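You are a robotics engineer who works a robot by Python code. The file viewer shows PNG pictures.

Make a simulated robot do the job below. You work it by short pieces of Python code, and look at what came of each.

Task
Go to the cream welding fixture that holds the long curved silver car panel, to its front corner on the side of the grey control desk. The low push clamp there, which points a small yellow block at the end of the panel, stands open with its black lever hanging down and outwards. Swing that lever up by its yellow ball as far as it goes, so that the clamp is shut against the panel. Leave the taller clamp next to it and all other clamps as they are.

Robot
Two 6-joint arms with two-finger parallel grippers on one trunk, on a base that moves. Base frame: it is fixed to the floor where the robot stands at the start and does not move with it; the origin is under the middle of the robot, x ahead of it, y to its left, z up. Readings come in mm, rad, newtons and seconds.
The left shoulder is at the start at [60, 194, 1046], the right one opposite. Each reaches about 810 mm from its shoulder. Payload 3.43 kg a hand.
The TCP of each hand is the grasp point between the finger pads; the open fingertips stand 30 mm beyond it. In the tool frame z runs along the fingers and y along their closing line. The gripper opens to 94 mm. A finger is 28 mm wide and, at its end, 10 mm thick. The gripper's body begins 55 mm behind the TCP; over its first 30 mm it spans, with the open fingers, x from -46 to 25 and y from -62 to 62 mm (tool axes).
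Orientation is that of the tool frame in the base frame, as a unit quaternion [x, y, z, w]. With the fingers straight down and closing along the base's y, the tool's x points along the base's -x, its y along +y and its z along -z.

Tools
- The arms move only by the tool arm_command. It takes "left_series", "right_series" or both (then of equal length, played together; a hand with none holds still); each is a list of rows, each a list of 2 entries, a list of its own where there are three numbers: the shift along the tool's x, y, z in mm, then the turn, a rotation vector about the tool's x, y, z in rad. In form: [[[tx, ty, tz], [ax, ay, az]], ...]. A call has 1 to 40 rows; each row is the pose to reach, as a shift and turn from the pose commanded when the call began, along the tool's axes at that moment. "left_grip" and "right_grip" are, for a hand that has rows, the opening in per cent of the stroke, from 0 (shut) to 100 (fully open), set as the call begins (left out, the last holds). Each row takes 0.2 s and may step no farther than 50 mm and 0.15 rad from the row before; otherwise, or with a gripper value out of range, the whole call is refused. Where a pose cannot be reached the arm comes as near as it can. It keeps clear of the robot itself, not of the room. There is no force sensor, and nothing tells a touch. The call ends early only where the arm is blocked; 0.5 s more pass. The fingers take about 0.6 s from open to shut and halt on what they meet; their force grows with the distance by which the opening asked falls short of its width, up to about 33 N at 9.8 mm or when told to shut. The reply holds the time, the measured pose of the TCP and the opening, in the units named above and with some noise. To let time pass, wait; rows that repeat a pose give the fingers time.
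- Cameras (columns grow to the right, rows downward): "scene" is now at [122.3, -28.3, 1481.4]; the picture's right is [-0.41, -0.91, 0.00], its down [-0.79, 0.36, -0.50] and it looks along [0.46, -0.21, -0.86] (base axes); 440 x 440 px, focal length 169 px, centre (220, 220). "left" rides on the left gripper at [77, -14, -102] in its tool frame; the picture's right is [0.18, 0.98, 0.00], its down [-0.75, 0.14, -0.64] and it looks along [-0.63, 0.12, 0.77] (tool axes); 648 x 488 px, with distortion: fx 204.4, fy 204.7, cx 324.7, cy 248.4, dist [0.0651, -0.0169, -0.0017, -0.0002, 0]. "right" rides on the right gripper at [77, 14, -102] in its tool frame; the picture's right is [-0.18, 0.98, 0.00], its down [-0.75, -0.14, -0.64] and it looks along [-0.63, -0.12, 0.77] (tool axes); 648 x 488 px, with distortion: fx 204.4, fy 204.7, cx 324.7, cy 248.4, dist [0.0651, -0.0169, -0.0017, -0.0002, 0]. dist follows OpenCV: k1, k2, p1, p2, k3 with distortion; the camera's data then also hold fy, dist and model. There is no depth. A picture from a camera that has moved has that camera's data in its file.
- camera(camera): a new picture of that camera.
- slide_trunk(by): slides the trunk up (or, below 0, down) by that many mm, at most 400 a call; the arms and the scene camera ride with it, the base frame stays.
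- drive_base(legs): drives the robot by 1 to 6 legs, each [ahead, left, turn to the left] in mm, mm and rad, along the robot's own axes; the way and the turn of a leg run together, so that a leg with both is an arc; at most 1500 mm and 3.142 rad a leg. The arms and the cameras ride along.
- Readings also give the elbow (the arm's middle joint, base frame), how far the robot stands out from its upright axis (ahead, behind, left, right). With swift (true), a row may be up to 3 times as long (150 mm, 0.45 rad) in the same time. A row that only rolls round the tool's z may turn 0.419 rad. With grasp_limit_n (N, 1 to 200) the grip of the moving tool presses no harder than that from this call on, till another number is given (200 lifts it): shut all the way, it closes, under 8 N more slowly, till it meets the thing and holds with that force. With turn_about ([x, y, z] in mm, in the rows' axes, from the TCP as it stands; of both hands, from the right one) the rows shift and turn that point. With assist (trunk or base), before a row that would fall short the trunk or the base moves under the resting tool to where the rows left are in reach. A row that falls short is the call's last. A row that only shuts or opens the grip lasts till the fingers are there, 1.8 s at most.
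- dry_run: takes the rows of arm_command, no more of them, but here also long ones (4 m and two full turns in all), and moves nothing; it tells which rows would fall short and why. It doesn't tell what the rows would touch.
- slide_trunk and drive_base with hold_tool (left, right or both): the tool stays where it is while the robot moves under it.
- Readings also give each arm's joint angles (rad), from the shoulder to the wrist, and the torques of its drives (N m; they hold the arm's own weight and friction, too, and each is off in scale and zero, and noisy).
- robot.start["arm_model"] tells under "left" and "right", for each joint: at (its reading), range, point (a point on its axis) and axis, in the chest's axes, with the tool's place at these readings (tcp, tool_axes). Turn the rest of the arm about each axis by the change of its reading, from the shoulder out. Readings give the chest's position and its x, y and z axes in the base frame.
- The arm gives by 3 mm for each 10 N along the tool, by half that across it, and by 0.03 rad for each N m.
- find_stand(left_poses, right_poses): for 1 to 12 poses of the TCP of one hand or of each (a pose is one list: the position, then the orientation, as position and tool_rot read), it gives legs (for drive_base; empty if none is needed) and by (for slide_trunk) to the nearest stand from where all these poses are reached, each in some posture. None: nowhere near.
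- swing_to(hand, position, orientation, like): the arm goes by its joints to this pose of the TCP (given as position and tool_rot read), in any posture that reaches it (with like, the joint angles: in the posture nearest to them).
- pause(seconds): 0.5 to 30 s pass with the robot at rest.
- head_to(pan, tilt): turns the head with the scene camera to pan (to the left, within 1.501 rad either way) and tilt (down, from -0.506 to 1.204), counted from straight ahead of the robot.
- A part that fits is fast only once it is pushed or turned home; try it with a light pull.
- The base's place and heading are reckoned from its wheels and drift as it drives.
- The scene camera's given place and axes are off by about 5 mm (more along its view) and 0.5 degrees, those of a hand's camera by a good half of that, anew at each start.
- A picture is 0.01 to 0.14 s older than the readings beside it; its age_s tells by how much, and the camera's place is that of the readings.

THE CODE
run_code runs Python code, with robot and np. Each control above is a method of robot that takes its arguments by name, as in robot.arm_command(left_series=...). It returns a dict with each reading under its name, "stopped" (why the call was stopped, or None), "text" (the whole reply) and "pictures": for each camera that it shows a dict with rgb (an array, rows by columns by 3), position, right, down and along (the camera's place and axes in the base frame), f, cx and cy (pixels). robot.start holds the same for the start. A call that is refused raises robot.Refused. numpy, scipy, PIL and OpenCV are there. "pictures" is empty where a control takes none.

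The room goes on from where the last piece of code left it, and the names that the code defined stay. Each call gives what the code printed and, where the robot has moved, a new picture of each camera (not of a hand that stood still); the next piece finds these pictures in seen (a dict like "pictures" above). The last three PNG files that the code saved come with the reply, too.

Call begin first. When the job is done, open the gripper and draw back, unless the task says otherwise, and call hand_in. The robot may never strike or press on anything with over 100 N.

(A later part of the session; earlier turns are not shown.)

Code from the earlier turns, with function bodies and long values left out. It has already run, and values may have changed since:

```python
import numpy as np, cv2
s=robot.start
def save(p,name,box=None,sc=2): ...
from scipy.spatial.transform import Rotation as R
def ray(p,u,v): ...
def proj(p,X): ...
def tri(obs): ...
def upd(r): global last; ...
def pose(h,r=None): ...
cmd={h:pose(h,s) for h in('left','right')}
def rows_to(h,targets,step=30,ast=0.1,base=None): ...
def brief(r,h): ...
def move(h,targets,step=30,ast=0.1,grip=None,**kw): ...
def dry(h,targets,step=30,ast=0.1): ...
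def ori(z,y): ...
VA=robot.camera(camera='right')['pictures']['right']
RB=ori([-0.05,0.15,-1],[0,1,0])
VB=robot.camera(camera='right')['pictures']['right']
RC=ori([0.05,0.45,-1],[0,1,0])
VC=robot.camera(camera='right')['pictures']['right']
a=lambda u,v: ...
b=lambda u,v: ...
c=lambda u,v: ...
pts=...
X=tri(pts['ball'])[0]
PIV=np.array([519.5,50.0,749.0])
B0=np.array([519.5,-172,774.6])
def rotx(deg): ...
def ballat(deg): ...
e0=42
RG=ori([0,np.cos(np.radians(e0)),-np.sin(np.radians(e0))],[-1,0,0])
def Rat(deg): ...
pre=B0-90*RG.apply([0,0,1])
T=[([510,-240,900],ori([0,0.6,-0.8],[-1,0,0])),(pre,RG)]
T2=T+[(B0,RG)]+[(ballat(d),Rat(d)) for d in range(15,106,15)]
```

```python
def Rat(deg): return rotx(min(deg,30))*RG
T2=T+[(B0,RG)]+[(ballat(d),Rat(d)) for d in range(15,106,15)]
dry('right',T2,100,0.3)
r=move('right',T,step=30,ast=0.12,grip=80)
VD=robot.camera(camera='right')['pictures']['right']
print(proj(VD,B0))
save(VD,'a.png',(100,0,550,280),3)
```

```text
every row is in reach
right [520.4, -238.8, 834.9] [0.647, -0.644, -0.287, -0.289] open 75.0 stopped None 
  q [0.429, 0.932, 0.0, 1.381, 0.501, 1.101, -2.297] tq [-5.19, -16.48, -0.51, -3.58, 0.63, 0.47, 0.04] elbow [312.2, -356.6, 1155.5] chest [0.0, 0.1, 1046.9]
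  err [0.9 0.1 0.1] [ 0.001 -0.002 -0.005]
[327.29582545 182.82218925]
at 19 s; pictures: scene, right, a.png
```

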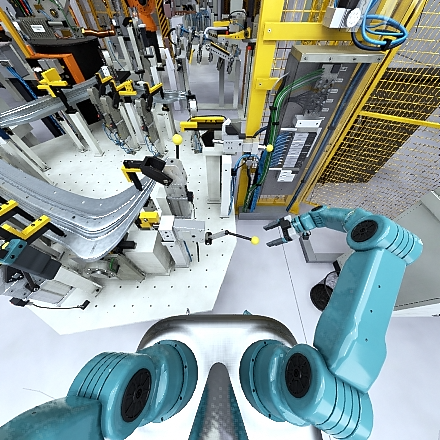

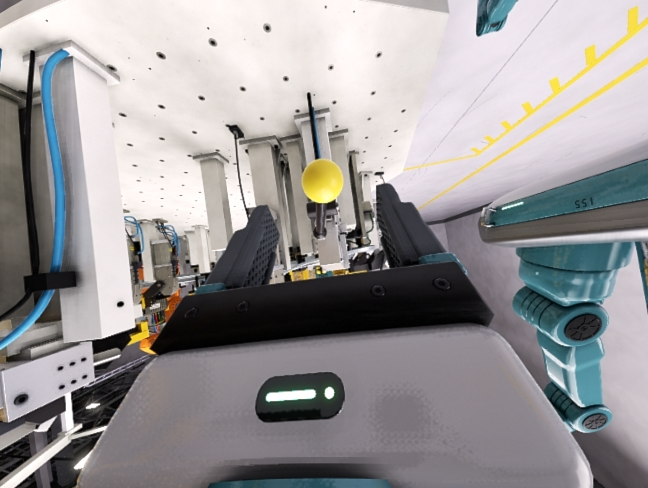

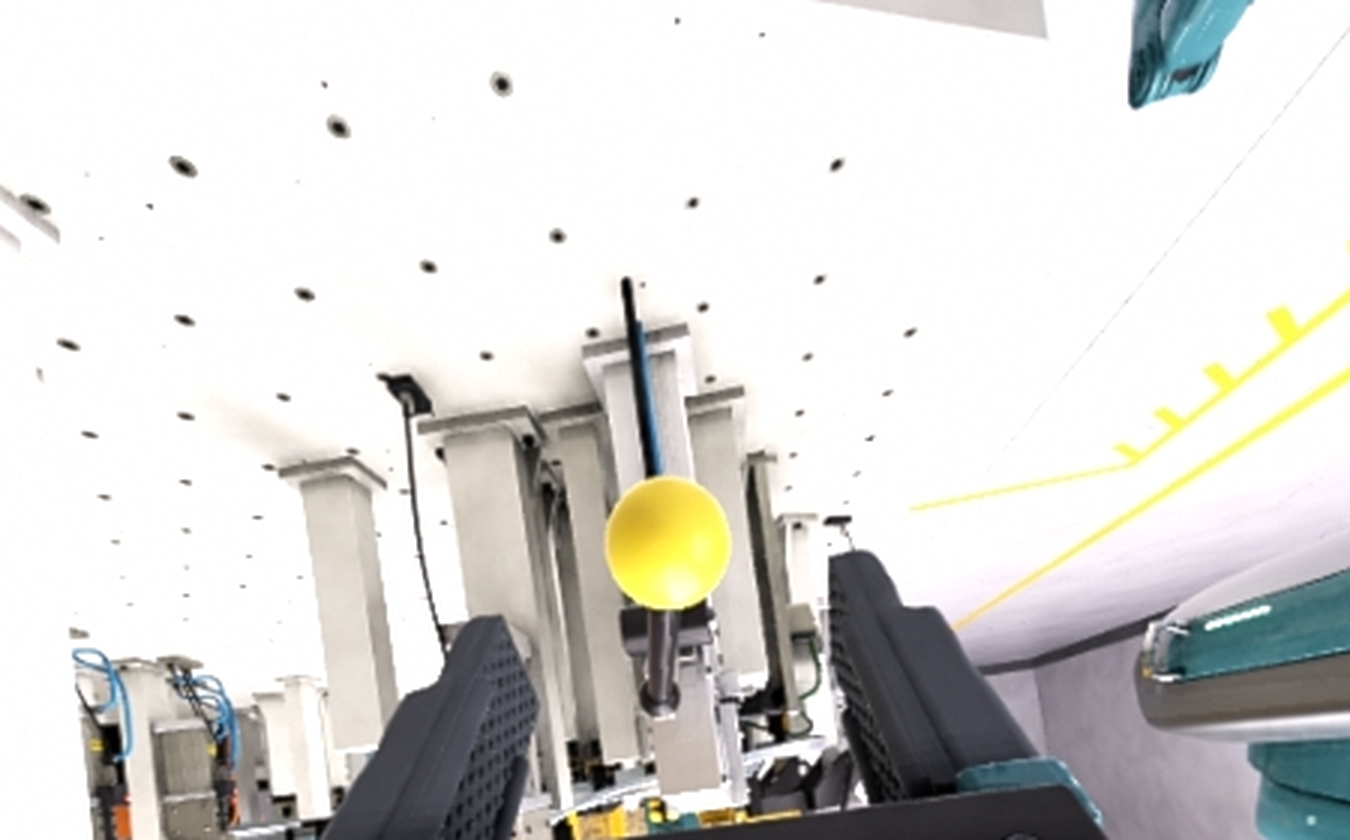

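```python
def ballfit(p,guess,rad=70):
    hsv=cv2.cvtColor(p['rgb'],cv2.COLOR_RGB2HSV)
    m=((hsv[...,0]>18)&(hsv[...,0]<38)&(hsv[...,1]>70)&(hsv[...,2]>90)).astype(np.uint8)
    m=cv2.morphologyEx(m,cv2.MORPH_OPEN,np.ones((3,3),np.uint8))
    cs,_=cv2.findContours(m,cv2.RETR_EXTERNAL,cv2.CHAIN_APPROX_NONE)
    cs=[c for c in cs if len(c)>20]
    c=max(cs,key=lambda c:cv2.pointPolygonTest(c,tuple(map(float,guess)),True))[:,0,:].astype(float)
    D=np.array([ray(p,u,v)[1] for u,v in c])
    w=np.ones(len(D),bool)
    for _ in range(6):
        n=np.linalg.lstsq(D[w],np.ones(w.sum()),rcond=None)[0]
        ax=n/np.linalg.norm(n);al=np.arccos(1/np.linalg.norm(n))
        e=np.arccos(np.clip(D@ax,-1,1))-al
        w=np.abs(e)<max(0.005,1.5*e[w].std())
    al+=0.5/204
    uv=proj(p,p['position']+100*ax)
    return uv,al,ax
r=move('right',[(B0+[2,0,0]-45*RG.apply([0,0,1]),RG)],step=20)
VE=robot.camera(camera='right')['pictures']['right']
for V in (VA,VB,VC,VD,VE):
    uv,al,ax=ballfit(V,proj(V,B0));print(uv.round(1),proj(V,B0).round(1),'r',(np.linalg.norm(B0-V['position'])*np.sin(al)).round(2))
from scipy.optimize import least_squares
obs={k_:list(o) for k_,o in pts.items() if len(o)>2}
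obs['ball']=[(V,*ballfit(V,proj(V,B0))[0]) for V in (VA,VB,VC,VD,VE)]
obs['bend'].append((VD,100+660/3-.5,698/3-.5))
names=list(obs)
def corr(p,x):
    M=np.c_[p['right'],p['down'],p['along']];q=dict(p)
    q['position']=p['position']+M@x[:3];M2=M@R.from_rotvec(x[3:6]).as_matrix()
    q['right'],q['down'],q['along']=M2.T;return q
def res(x):
    e=list(x[:3]/3)+list(x[3:6]/0.005)
    for i,n in enumerate(names):
        for p,u,v in obs[n]: e+=list((proj(corr(p,x),x[6+3*i:9+3*i])-[u,v])/0.6)
    return np.array(e)
x0=np.r_[np.zeros(6),np.concatenate([tri(obs[n])[0] for n in names])]
sol=least_squares(res,x0);CX=sol.x[:6];print(CX.round(4),np.sqrt(np.mean(sol.fun**2)))
for i,n in enumerate(names):print(n,sol.x[6+3*i:9+3*i].round(1))
save(VE,'a.png',(100,0,550,280),3)
```

```text
right [523.4, -205.5, 804.2] [0.646, -0.645, -0.287, -0.289] open 75.0 stopped None 
  q [0.389, 0.997, 0.0, 1.417, 0.543, 1.0, -2.325] tq [-4.99, -16.44, -0.56, -3.32, 0.62, 0.48, -0.04] elbow [322.7, -346.4, 1143.8] chest [0.0, 0.1, 1046.2]
  err [ 1.9 -0.1 -0.5] [ 0.002 -0.002 -0.002]
[240.9 174.1] [240.3 173.1] r 20.06
[227.2 144.2] [226.4 143.2] r 20.0
[298.1 168.3] [298.1 167.4] r 19.89
[321.6 181.6] [327.3 182.8] r 20.04
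[323.5 205. ] [330.7 205.9] r 20.1
[-0.6134  2.5185 -0.3057 -0.0066  0.0061  0.0033] 0.7079197076670346
ball [ 524.9 -171.6  776.4]
bend [550.6 -36.  807.9]
hubscrew [519.2  51.9 749.7]
s1 [528.3  82.8 780.3]
s2 [527.5  81.9 859.8]
s3 [527.4 180.6 782.8]
cornerTopNear [529.1  62.6 865.3]
at 20 s; pictures: scene, right, a.png
```

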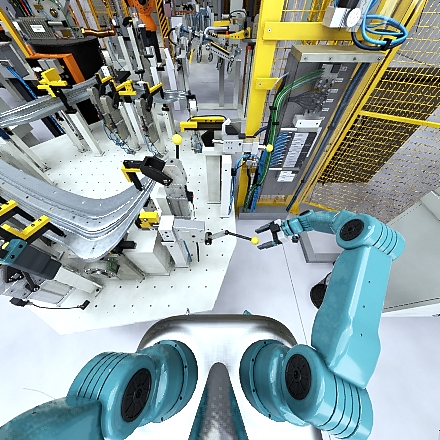

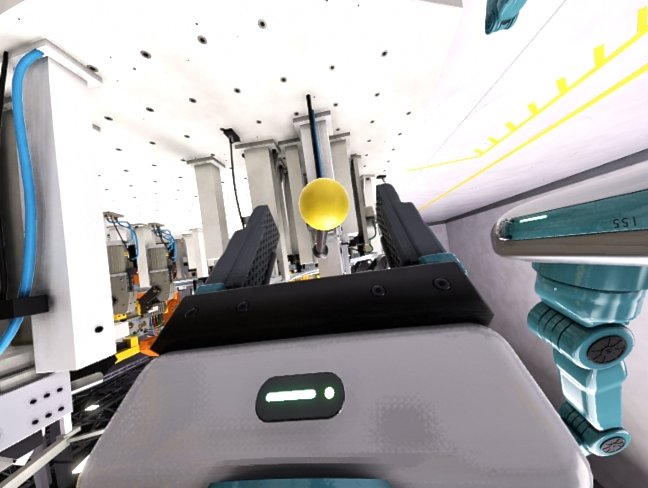

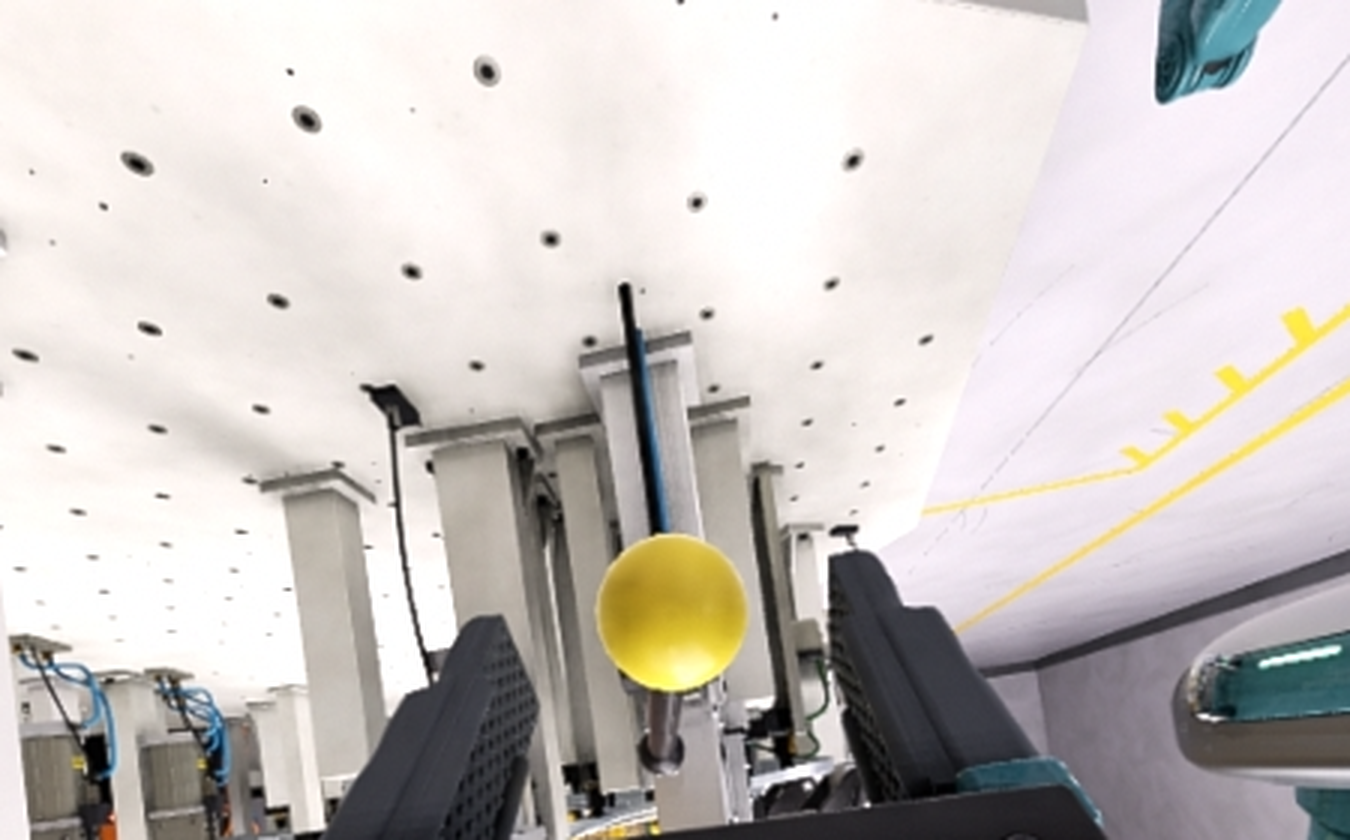

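```python
PIV=np.array([523.8,51.7,750.3]); B0=np.array([523.8,-171.6,776.4])
r=move('right',[(B0,RG)],step=15)
r_free=r
V=robot.camera(camera='right')['pictures']['right']
def ball_meas(V,guess):
    Vc=corr(V,CX)
    uv,al,ax=ballfit(Vc,proj(Vc,guess))
    return Vc['position']+ax*20.0/np.sin(al),uv
print(ball_meas(V,B0))
save(V,'a.png',(150,100,500,350),3)
r=move('right',[(B0,RG)],grip=0)
r=upd(robot.pause(seconds=0.7));brief(r,'right')
V=robot.camera(camera='right')['pictures']['right']
print(ball_meas(V,B0))
save(V,'b.png',(150,100,500,350),3)
```

```text
right [525.6, -171.0, 774.7] [0.647, -0.644, -0.289, -0.288] open 75.0 stopped None 
  q [0.346, 1.072, 0.0, 1.421, 0.59, 0.92, -2.347] tq [-5.38, -16.51, -0.5, -3.05, 0.57, 0.52, -0.06] elbow [340.3, -330.2, 1124.9] chest [0.2, 0.2, 1046.2]
  err [ 1.8  0.6 -1.7] [-0.003 -0.003 -0.003]
(array([ 524.12677709, -172.70065949,  775.91160053]), array([326.72683609, 235.8345064 ]))
right [522.5, -169.7, 775.0] [0.646, -0.644, -0.29, -0.288] open 39.4 stopped None 
  q [0.347, 1.07, 0.0, 1.426, 0.588, 0.922, -2.349] tq [-5.0, -17.82, -0.56, -5.35, 1.33, -0.58, 0.12] elbow [340.3, -330.2, 1124.9] chest [-0.5, 0.3, 1046.2]
  err [-1.3  1.9 -1.4] [-0.004 -0.005 -0.001]
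right [522.5, -169.7, 775.0] [0.646, -0.644, -0.291, -0.289] open 39.4 stopped None 
  q [0.347, 1.07, 0.0, 1.426, 0.59, 0.922, -2.349] tq [-5.1, -17.45, -0.63, -5.59, 1.26, -0.51, 0.17] elbow [340.3, -330.2, 1124.9] chest [-0.5, 0.2, 1046.2]
(array([ 525.31526245, -173.23436447,  777.02425355]), array([322.44074984, 236.51555721]))
at 23 s; pictures: scene, right, a.png, b.png
```

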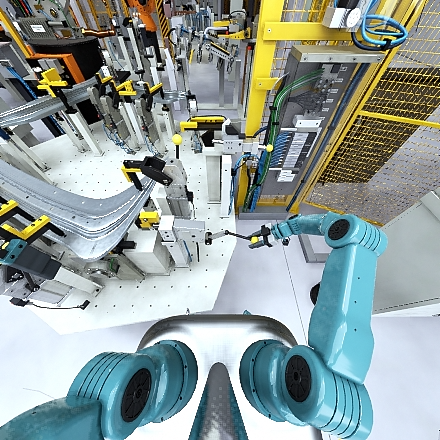

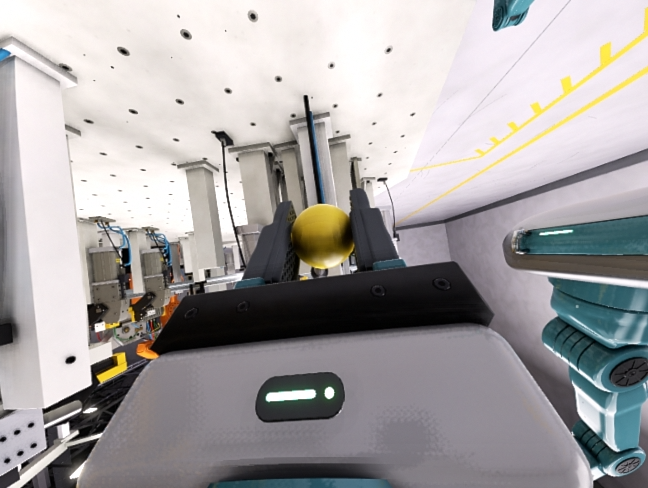

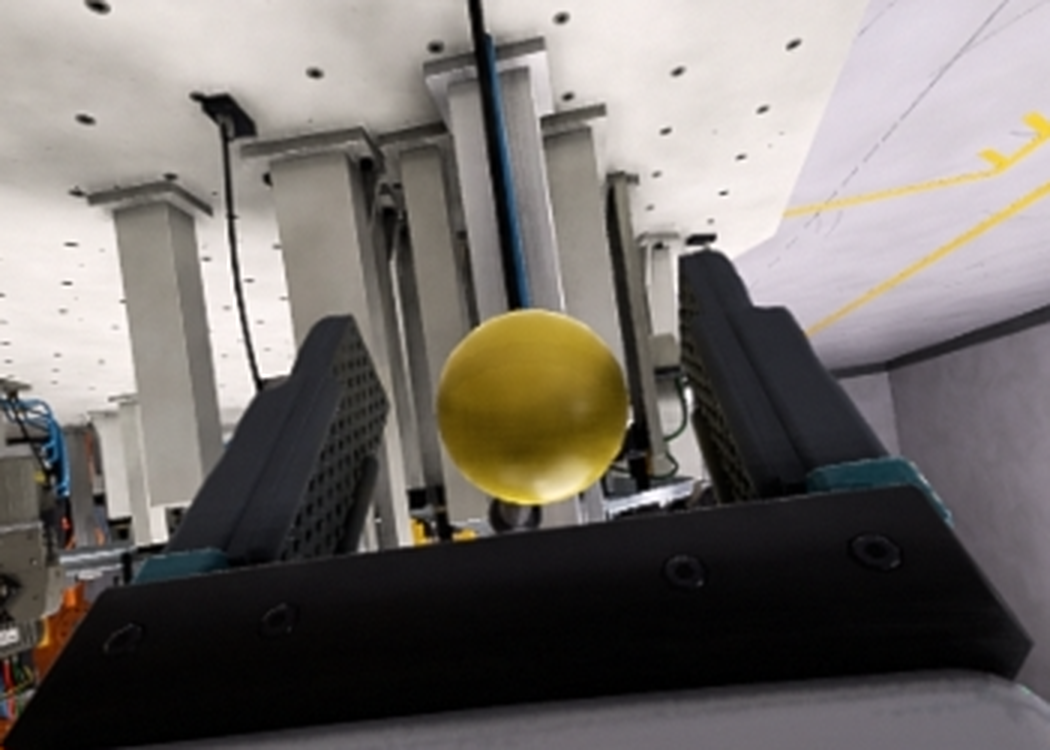

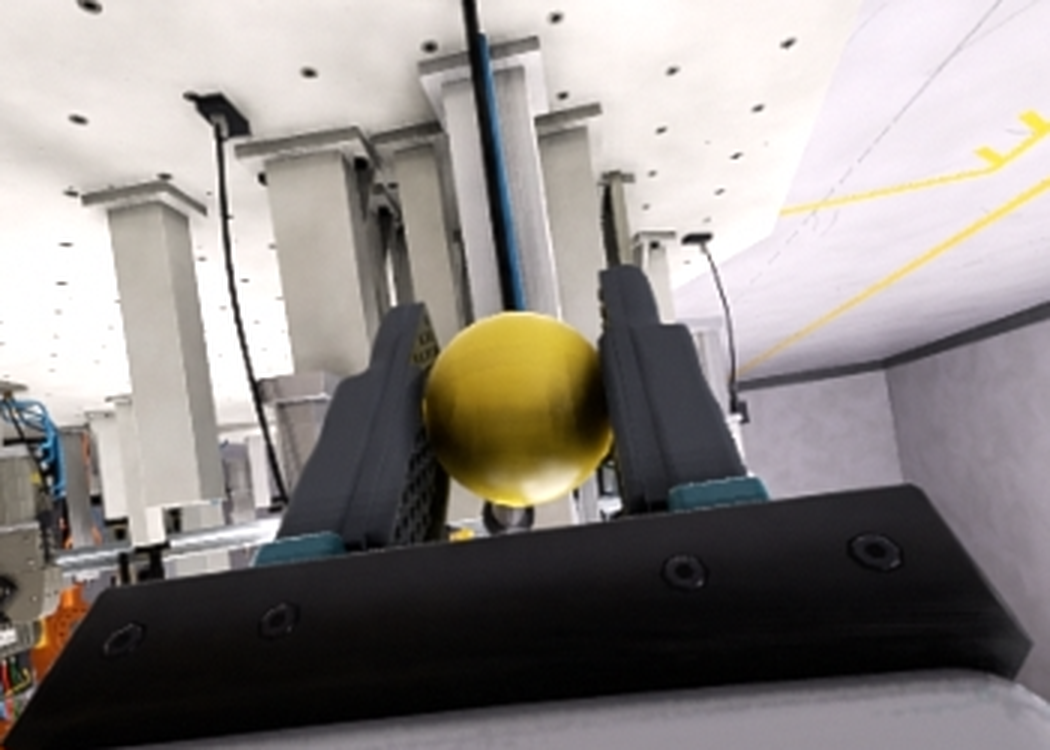

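```python
PIV[0]=521.3;B0=np.array([521.3,-171.2,776.2])
AM=s['arm_model']['right']
def jac(r):
    q=np.array(r['right_joint angles']);Rc=R.identity();t=np.zeros(3);P=[];A=[]
    for i in range(7):
        ax=np.array(AM['axis'][i]);pt=np.array(AM['point'][i])
        pw=Rc.apply(pt)+t;aw=Rc.apply(ax);P.append(pw);A.append(aw)
        Ri=R.from_rotvec(aw*(q[i]-AM['at'][i]));Rc=Ri*Rc;t=Ri.apply(t-pw)+pw
    tcp=Rc.apply(AM['tcp'])+t
    return np.array([np.cross(A[i],(tcp-P[i])/1000) for i in range(7)]),tcp+np.array(r['chest position'])
log=[]
def swing(d,sub=1.5):
    global cur
    n=max(1,int(np.ceil(abs(d-cur)/sub)))
    T=[(ballat(x),Rat(x)) for x in np.linspace(cur,d,n+1)[1:]]
    r=upd(robot.arm_command(right_series=rows_to('right',T,30,0.1)))
    pm,Rm=pose('right',r)
    if r['stopped'] is None: cmd['right']=T[-1]
    else: cmd['right']=(pm,Rm);print(r['text'])
    cur=d
    V=robot.camera(camera='right')['pictures']['right']
    Bm,uv=ball_meas(V,pm)
    e=rotx(d).inv().apply(pm-ballat(d))
    er=(B0-PIV)/np.linalg.norm(B0-PIV);et=np.cross([-1,0,0],er)
    ang=np.degrees(np.arctan2((Bm-PIV)@et,(Bm-PIV)@er))
    print(f"d {d:5.1f} ballang {ang:5.1f} err x {e[0]:.1f} rad {e@er:.1f} tan {e@et:.1f} uv {uv.round(1)} open {r['right_opening']} tq {r['right_joint torques']} rot {(Rat(d).inv()*Rm).as_rotvec().round(3)}",r['stopped'])
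    log.append((d,r,V,Bm,uv))
    return e@et,uv,r
cur=0
for d in (0,3,6,10,15):
    et,uv,r=swing(d)
    if abs(et)>7 or r['stopped'] or np.linalg.norm(uv-[322.4,236.5])>8: break
save(log[-1][2],'a.png',(150,100,500,350),3)
```

```text
d   0.0 ballang  -3.4 err x 1.1 rad -1.6 tan -1.1 uv [320.3 224.5] open 39.6 tq [-5.26, -16.04, -0.57, -3.67, 1.08, 0.2, 0.08] rot [-0.002 -0.005 -0.001] None
at 24 s; pictures: scene, a.png
```

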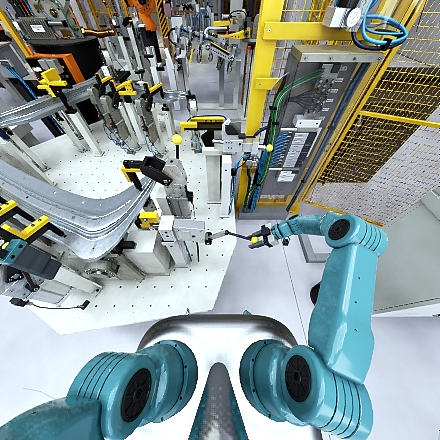

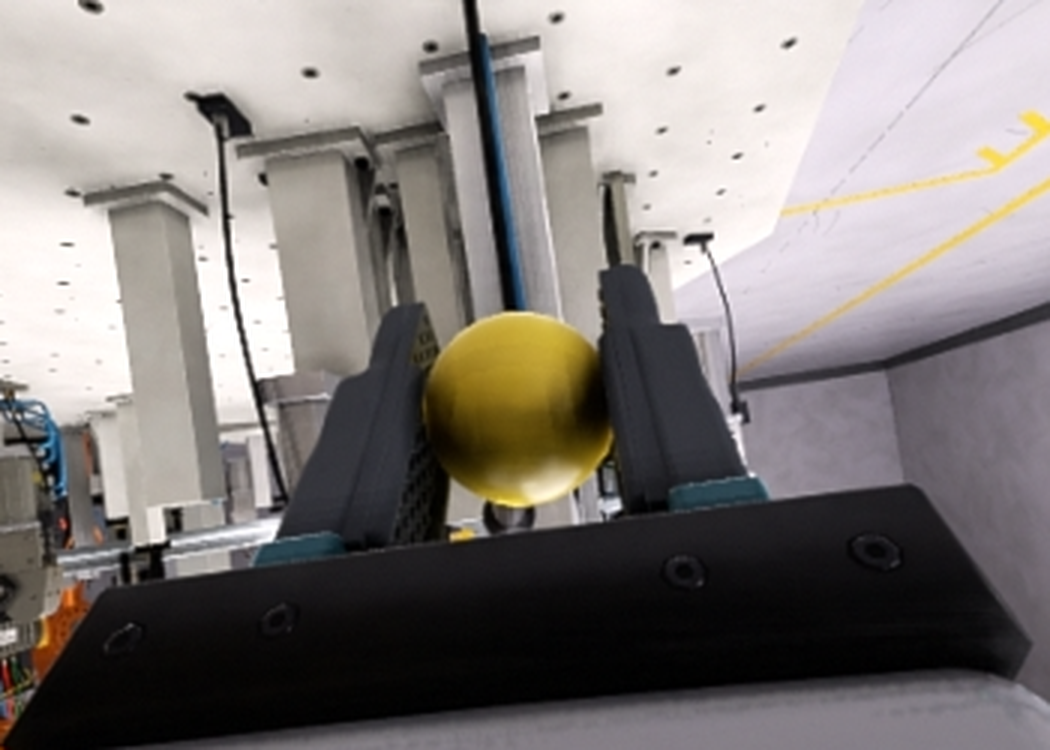

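```python
def edges(V):
    hsv=cv2.cvtColor(V['rgb'],cv2.COLOR_RGB2HSV)[170:275,312:334]
    m=((hsv[...,0]>15)&(hsv[...,0]<40)&(hsv[...,1]>60)&(hsv[...,2]>30)).astype(np.uint8)
    n,lab,st,_=cv2.connectedComponentsWithStats(m)
    i=1+np.argmax(st[1:,4]);rows=np.where((lab==i).sum(1)>6)[0]
    return 170+rows.min(),170+rows.max()
print(edges(log[-1][2]))
def swing(d,sub=1.5):
    global cur
    n=max(1,int(np.ceil(abs(d-cur)/sub)))
    T=[(ballat(x),Rat(x)) for x in np.linspace(cur,d,n+1)[1:]]
    r=upd(robot.arm_command(right_series=rows_to('right',T,30,0.1)))
    pm,Rm=pose('right',r)
    if r['stopped'] is None: cmd['right']=T[-1]
    else: cmd['right']=(pm,Rm);print(r['text'])
    cur=d
    V=robot.camera(camera='right')['pictures']['right']
    ed=edges(V)
    e=rotx(d).inv().apply(pm-ballat(d))
    er=(B0-PIV)/np.linalg.norm(B0-PIV);et=np.cross([-1,0,0],er)
    print(f"d {d:5.1f} err x {e[0]:.1f} rad {e@er:.1f} tan {e@et:.1f} edges {ed} open {r['right_opening']} tq {r['right_joint torques']} rot {(Rat(d).inv()*Rm).as_rotvec().round(3)}",r['stopped'])
    log.append((d,r,V))
    return e@et,ed,r
for d in (3,6,10,15):
    et,ed,r=swing(d)
    if abs(et)>7 or r['stopped'] or abs(ed[0]-204)>6: break
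save(log[-1][2],'a.png',(150,100,500,350),3)
```

```text
(np.int64(204), np.int64(269))
d   3.0 err x 0.4 rad 0.3 tan -1.7 edges (np.int64(204), np.int64(269)) open 39.5 tq [-6.16, -17.47, -0.48, -4.45, 0.76, 0.8, 0.13] rot [-0.001  0.002 -0.001] None
d   6.0 err x 1.3 rad -0.8 tan -3.3 edges (np.int64(204), np.int64(269)) open 39.7 tq [-5.52, -17.8, -0.53, -4.42, 0.77, 0.68, 0.0] rot [-0.002  0.003 -0.001] None
d  10.0 err x 0.9 rad -0.8 tan -1.6 edges (np.int64(204), np.int64(269)) open 39.7 tq [-5.27, -16.59, -0.57, -4.18, 0.81, 0.41, -0.07] rot [-0.004 -0.002 -0.003] None
d  15.0 err x 1.1 rad -0.6 tan -1.3 edges (np.int64(204), np.int64(269)) open 39.4 tq [-5.72, -17.15, -0.58, -4.07, 0.86, 0.23, -0.05] rot [-0.003 -0.     0.001] None
at 28 s; pictures: scene, right, a.png
```

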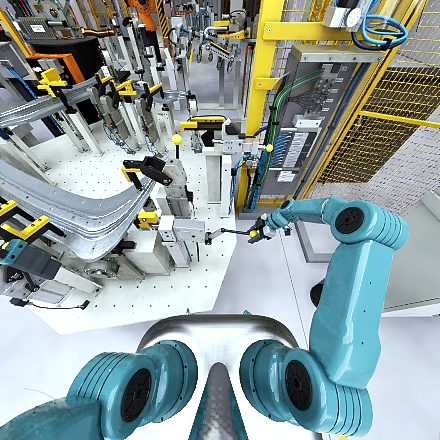

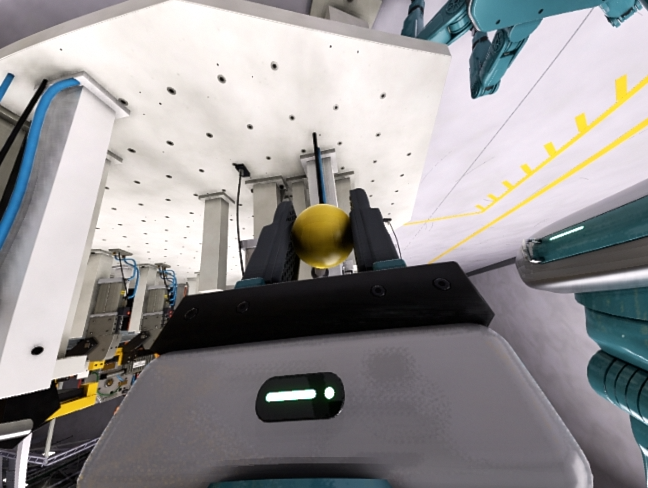

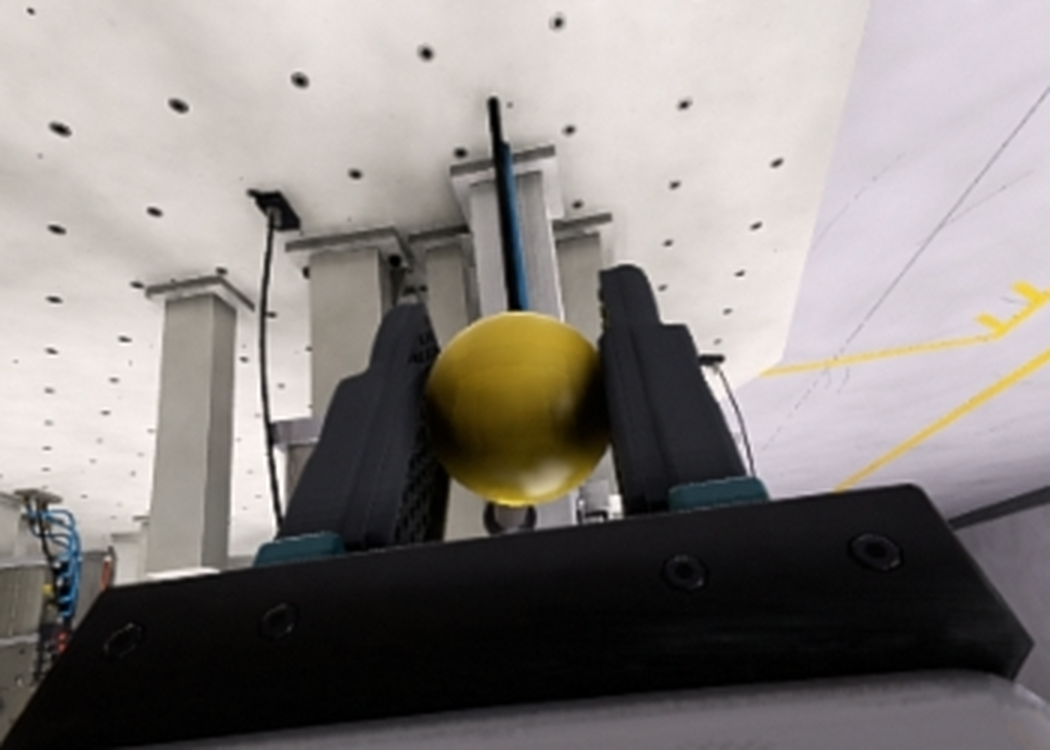

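```python
for d in range(18,46,3):
    et,ed,r=swing(d)
    if abs(et)>5 or r['stopped'] or abs(ed[0]-204)>4: break
p=robot.camera(camera='scene')['pictures']['scene']
save(p,'a.png',(110,150,290,290),6)
```

```text
d  18.0 err x 1.1 rad 0.5 tan -1.3 edges (np.int64(204), np.int64(269)) open 39.4 tq [-6.55, -16.16, -0.55, -5.19, 0.67, 0.41, 0.15] rot [-0.003  0.003  0.001] None
d  21.0 err x 0.2 rad -1.0 tan -1.5 edges (np.int64(204), np.int64(269)) open 39.4 tq [-6.98, -15.58, -0.55, -5.54, 1.04, 0.01, 0.05] rot [-0.003  0.003 -0.001] None
d  24.0 err x 0.6 rad -0.7 tan -2.3 edges (np.int64(204), np.int64(269)) open 39.4 tq [-7.38, -16.07, -0.52, -4.91, 1.0, -0.66, 0.01] rot [-0.003 -0.    -0.001] None
d  27.0 err x -0.3 rad -0.9 tan -2.9 edges (np.int64(204), np.int64(269)) open 39.4 tq [-6.74, -15.59, -0.61, -5.03, 0.79, -0.2, -0.04] rot [-0.003  0.003  0.002] None
d  30.0 err x 0.5 rad -0.6 tan -2.4 edges (np.int64(204), np.int64(269)) open 39.4 tq [-6.48, -15.64, -0.54, -5.13, 0.81, -0.1, -0.02] rot [-0.001 -0.002  0.002] None
d  33.0 err x 0.0 rad -0.8 tan -1.5 edges (np.int64(204), np.int64(269)) open 39.4 tq [-6.76, -15.37, -0.58, -6.33, 0.85, -0.58, -0.08] rot [-0.001 -0.002  0.002] None
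d  36.0 err x 1.4 rad -1.9 tan -2.0 edges (np.int64(204), np.int64(268)) open 39.4 tq [-7.02, -16.06, -0.43, -6.52, 0.88, -0.51, 0.0] rot [-0.004 -0.002  0.002] None
d  39.0 err x 1.5 rad -0.6 tan -0.7 edges (np.int64(203), np.int64(267)) open 39.4 tq [-6.22, -16.31, -0.51, -6.34, 0.83, -0.72, -0.08] rot [-0.004 -0.002  0.002] None
d  42.0 err x 1.4 rad -1.5 tan -1.8 edges (np.int64(203), np.int64(268)) open 39.4 tq [-6.55, -15.66, -0.45, -6.14, 0.78, -0.16, -0.08] rot [-0.004 -0.002  0.002] None
d  45.0 err x 2.4 rad -0.9 tan -2.5 edges (np.int64(203), np.int64(267)) open 39.4 tq [-6.83, -16.09, -0.54, -5.63, 0.9, -0.42, -0.08] rot [-0.005 -0.001  0.002] None
at 35 s; pictures: scene, right, a.png
```

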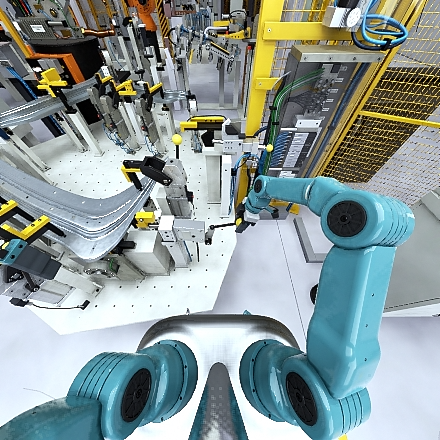

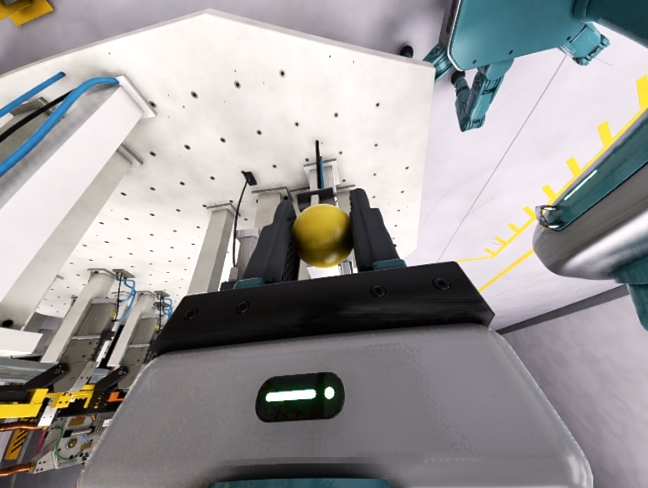

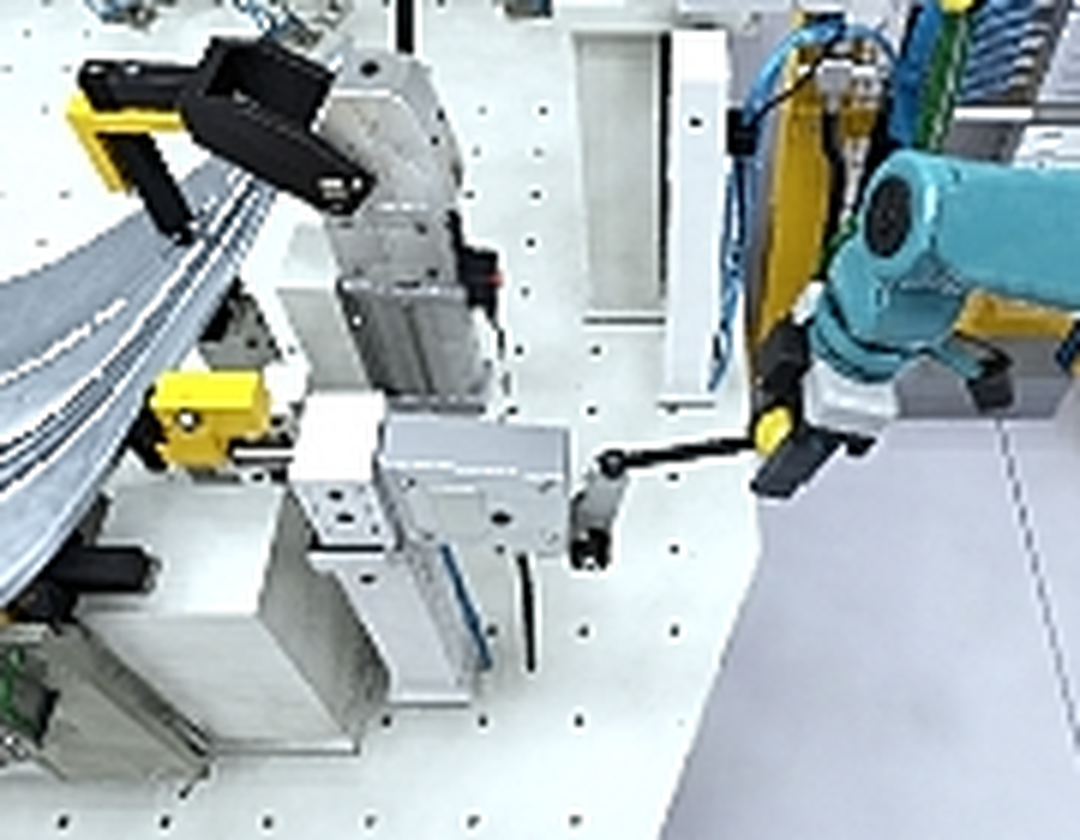

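```python
for d in np.arange(46.5,70,1.5):
    et,ed,r=swing(d,0.75)
    if abs(et)>4.5 or r['stopped'] or abs(ed[0]-203)>3: break
p=robot.camera(camera='scene')['pictures']['scene']
save(p,'a.png',(110,150,290,290),6)
```

```text
d  46.5 err x 1.0 rad -0.3 tan -2.0 edges (np.int64(203), np.int64(267)) open 39.4 tq [-6.79, -15.5, -0.44, -5.53, 0.97, -0.45, -0.05] rot [-0.005 -0.001  0.002] None
d  48.0 err x 1.7 rad -1.7 tan -1.0 edges (np.int64(203), np.int64(267)) open 39.4 tq [-6.57, -14.77, -0.57, -6.09, 0.93, -0.33, -0.09] rot [-0.004  0.     0.002] None
d  49.5 err x 1.4 rad -2.1 tan 1.0 edges (np.int64(203), np.int64(267)) open 39.4 tq [-5.33, -15.14, -0.57, -5.29, 0.56, -0.36, -0.13] rot [-0.004  0.     0.002] None
d  51.0 err x 0.6 rad -1.2 tan 0.3 edges (np.int64(202), np.int64(267)) open 39.4 tq [-4.6, -13.7, -0.52, -4.74, 0.2, -0.17, -0.03] rot [-0.004  0.     0.002] None
d  52.5 err x 2.1 rad -2.1 tan 0.6 edges (np.int64(203), np.int64(267)) open 39.2 tq [-3.16, -13.12, -0.61, -3.85, -0.28, 0.07, -0.09] rot [-0.001 -0.002  0.002] None
d  54.0 err x 1.5 rad -0.8 tan 2.4 edges (np.int64(203), np.int64(267)) open 39.2 tq [-2.04, -13.32, -0.54, -4.01, -0.72, 0.21, -0.07] rot [-0.001 -0.002  0.002] None
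d  55.5 err x 1.4 rad -1.4 tan -1.8 edges (np.int64(203), np.int64(267)) open 39.2 tq [-6.4, -14.49, -0.47, -5.8, 0.81, -0.19, -0.04] rot [-0.001 -0.002  0.002] None
d  57.0 err x 1.4 rad -1.5 tan -7.4 edges (np.int64(203), np.int64(267)) open 39.2 tq [-13.71, -16.8, -0.55, -7.3, 3.09, -1.12, 0.06] rot [-0.001 -0.002  0.002] None
at 41 s; pictures: scene, right, a.png
```

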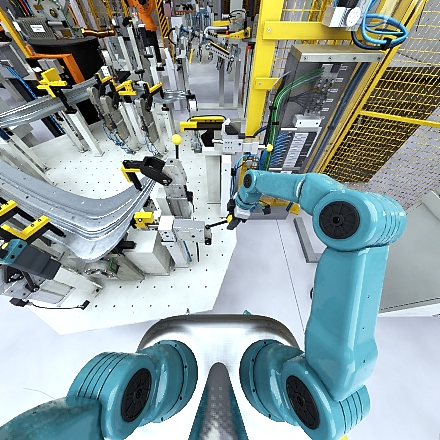

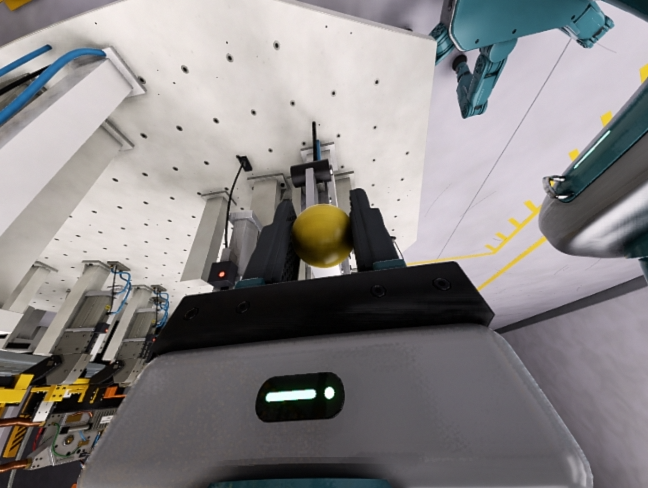

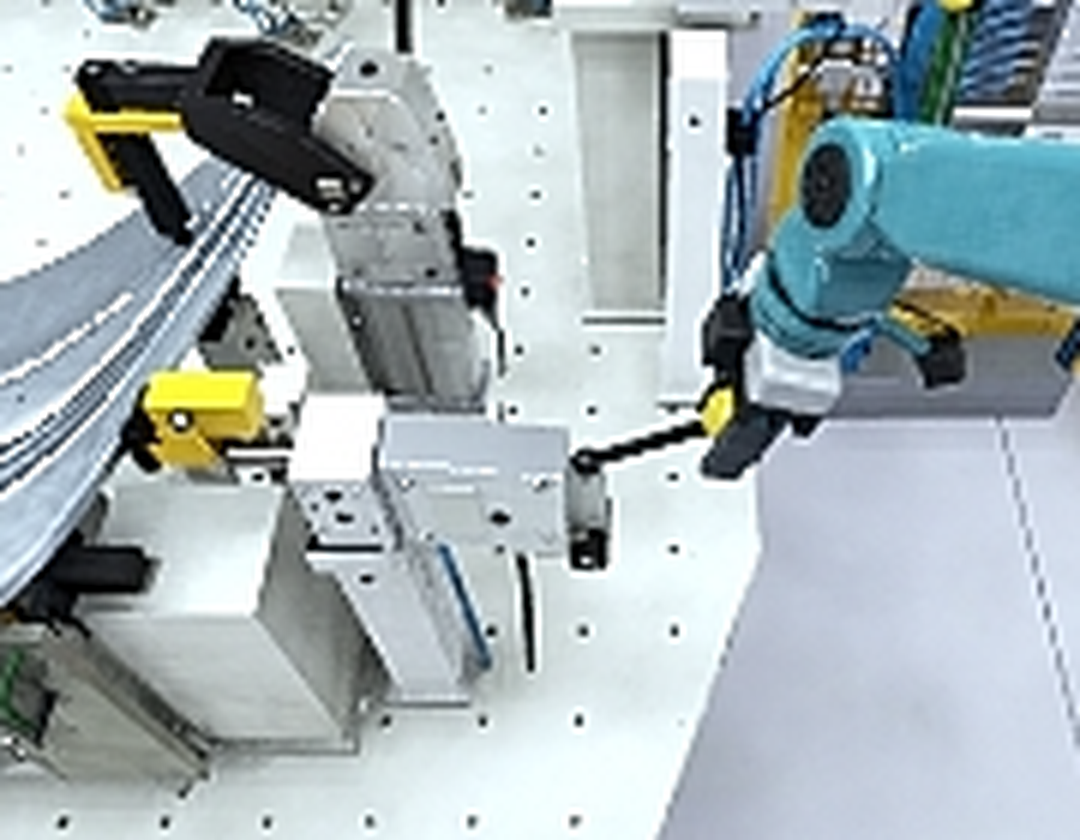

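```python
def ang(r):
    v=np.array(r['right_position'])-PIV; b=B0-PIV
    return np.degrees(np.arctan2(v[2],-v[1])-np.arctan2(b[2],-b[1]))
print([(l[0],round(ang(l[1]),2)) for l in log[-5:]])
et,ed,r=swing(57.75,0.75);print(ang(r))
et,ed,r=swing(55.4,0.8);print(ang(r))
r=move('right',[cmd['right']]*3,grip=85)
r=upd(robot.pause(seconds=0.6));brief(r,'right')
V=robot.camera(camera='right')['pictures']['right']
Bm,uv=ball_meas(V,ballat(55));print(Bm,ballat(55))
save(V,'a.png',(150,100,500,350),3)
```

```text
[(np.float64(51.0), np.float64(51.07)), (np.float64(52.5), np.float64(52.64)), (np.float64(54.0), np.float64(54.61)), (np.float64(55.5), np.float64(55.05)), (np.float64(57.0), np.float64(55.11))]
d  57.8 err x 1.4 rad -1.6 tan -10.3 edges (np.int64(203), np.int64(267)) open 39.2 tq [-17.2, -15.96, -0.59, -8.4, 4.17, -1.41, 0.05] rot [-0.001 -0.002  0.002] None
55.10625300368753
d  55.4 err x 1.4 rad -1.4 tan -1.1 edges (np.int64(203), np.int64(267)) open 39.2 tq [-6.86, -15.23, -0.52, -5.46, 1.09, -0.35, -0.06] rot [-0.001 -0.002  0.002] None
55.10625300368753
right [522.5, -54.6, 947.8] [-0.698, 0.699, 0.112, 0.111] open 79.4 stopped None 
  q [-0.225, 0.717, 0.0, 1.545, -0.04, 0.888, -1.318] tq [-4.82, -13.83, -0.54, -4.97, 0.28, -0.06, 0.02] elbow [289.3, -217.1, 1270.3] chest [-0.1, 0.8, 1046.2]
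  err [ 1.2 -1.  -0.7] [-0.001 -0.002  0.002]
right [522.6, -54.9, 947.7] [-0.698, 0.699, 0.112, 0.111] open 79.4 stopped None 
  q [-0.225, 0.717, 0.0, 1.545, -0.04, 0.888, -1.318] tq [-5.04, -13.95, -0.57, -5.02, 0.28, -0.08, -0.01] elbow [289.3, -217.1, 1270.3] chest [-0.0, 0.5, 1046.2]
[524.50830954 -52.86667335 946.70560302] [521.3        -54.93414972 947.74462037]
at 44 s; pictures: scene, right, a.png
```

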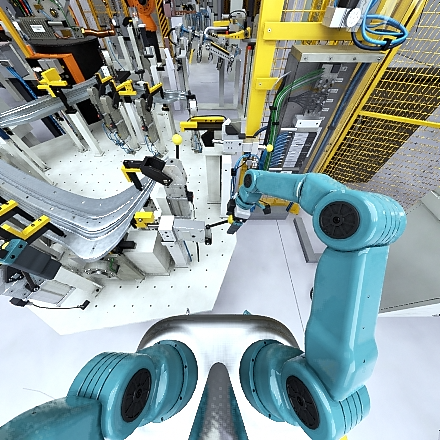

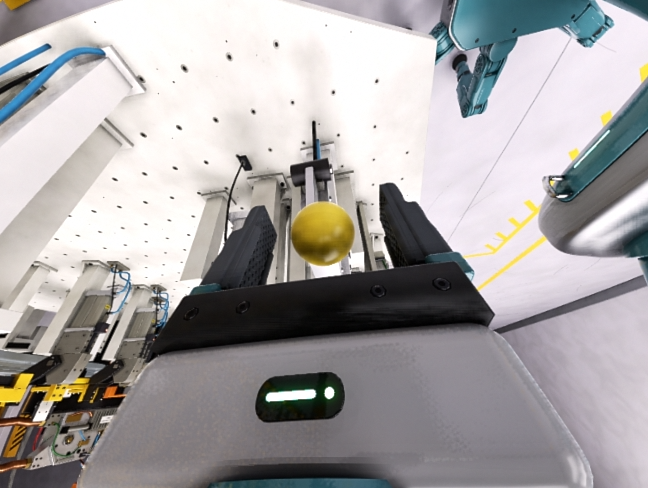

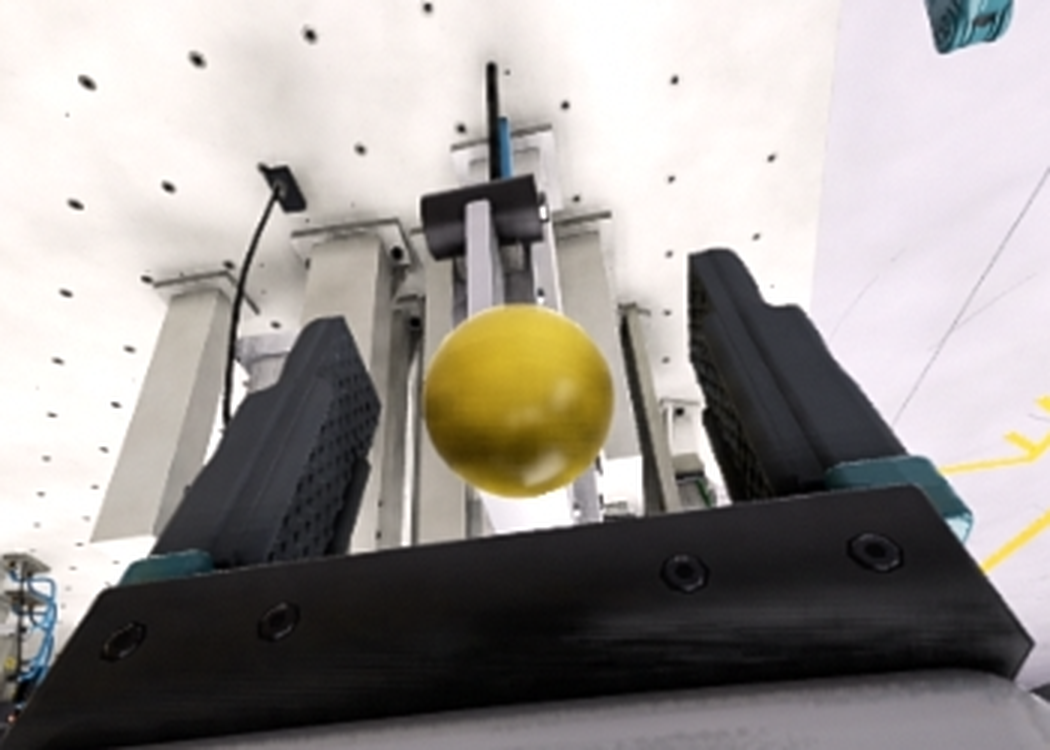

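```python
p0,R0=cmd['right']
p1=p0-110*R0.apply([0,0,1])
r=move('right',[(p1,R0)],step=20)
V1=robot.camera(camera='right')['pictures']['right']
T=[([440,-130,1090],ori([0.25,0.3,-1],[0,1,0]))]
dry('right',T)
r=move('right',T,step=30,grip=100)
upd(robot.pause(seconds=2))
V2=robot.camera(camera='right')['pictures']['right']
print(ball_meas(V1,ballat(55))[0],ball_meas(V2,ballat(55))[0], proj(corr(V2,CX),ballat(55)+[3,0,0]),ball_meas(V2,ballat(55))[1])
save(V2,'a.png',(200,20,648,320),3)
p=robot.camera(camera='scene')['pictures']['scene']
save(p,'b.png',(90,110,290,310),5)
```

```text
right [522.7, -86.6, 1052.5] [-0.698, 0.699, 0.112, 0.111] open 79.4 stopped None 
  q [-0.234, 0.576, 0.0, 1.382, -0.033, 1.194, -1.323] tq [-4.53, -12.36, -0.51, -5.38, 0.34, -0.1, 0.0] elbow [258.1, -231.6, 1293.8] chest [0.2, 0.7, 1046.2]
  err [ 1.4  0.9 -0.6] [-0.001 -0.002  0.002]
every row is in reach
right [439.4, -129.4, 1089.6] [-0.016, 0.982, 0.142, 0.122] open 93.9 stopped None 
  q [-0.253, 0.127, 0.0, 1.909, -0.141, 0.888, 0.255] tq [-3.23, -7.61, -0.55, -5.52, 0.13, -0.38, 0.01] elbow [133.5, -283.5, 1344.4] chest [-0.5, 0.5, 1046.2]
  err [-0.6  0.6 -0.4] [-0.004 -0.003  0.003]
[523.57737724 -57.2075395  951.88579418] [522.86003339 -55.14796057 948.10998924] [349.75437063 184.42626119] [349.70927534 183.74124986]
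at 52 s; pictures: scene, right, a.png, b.png
```

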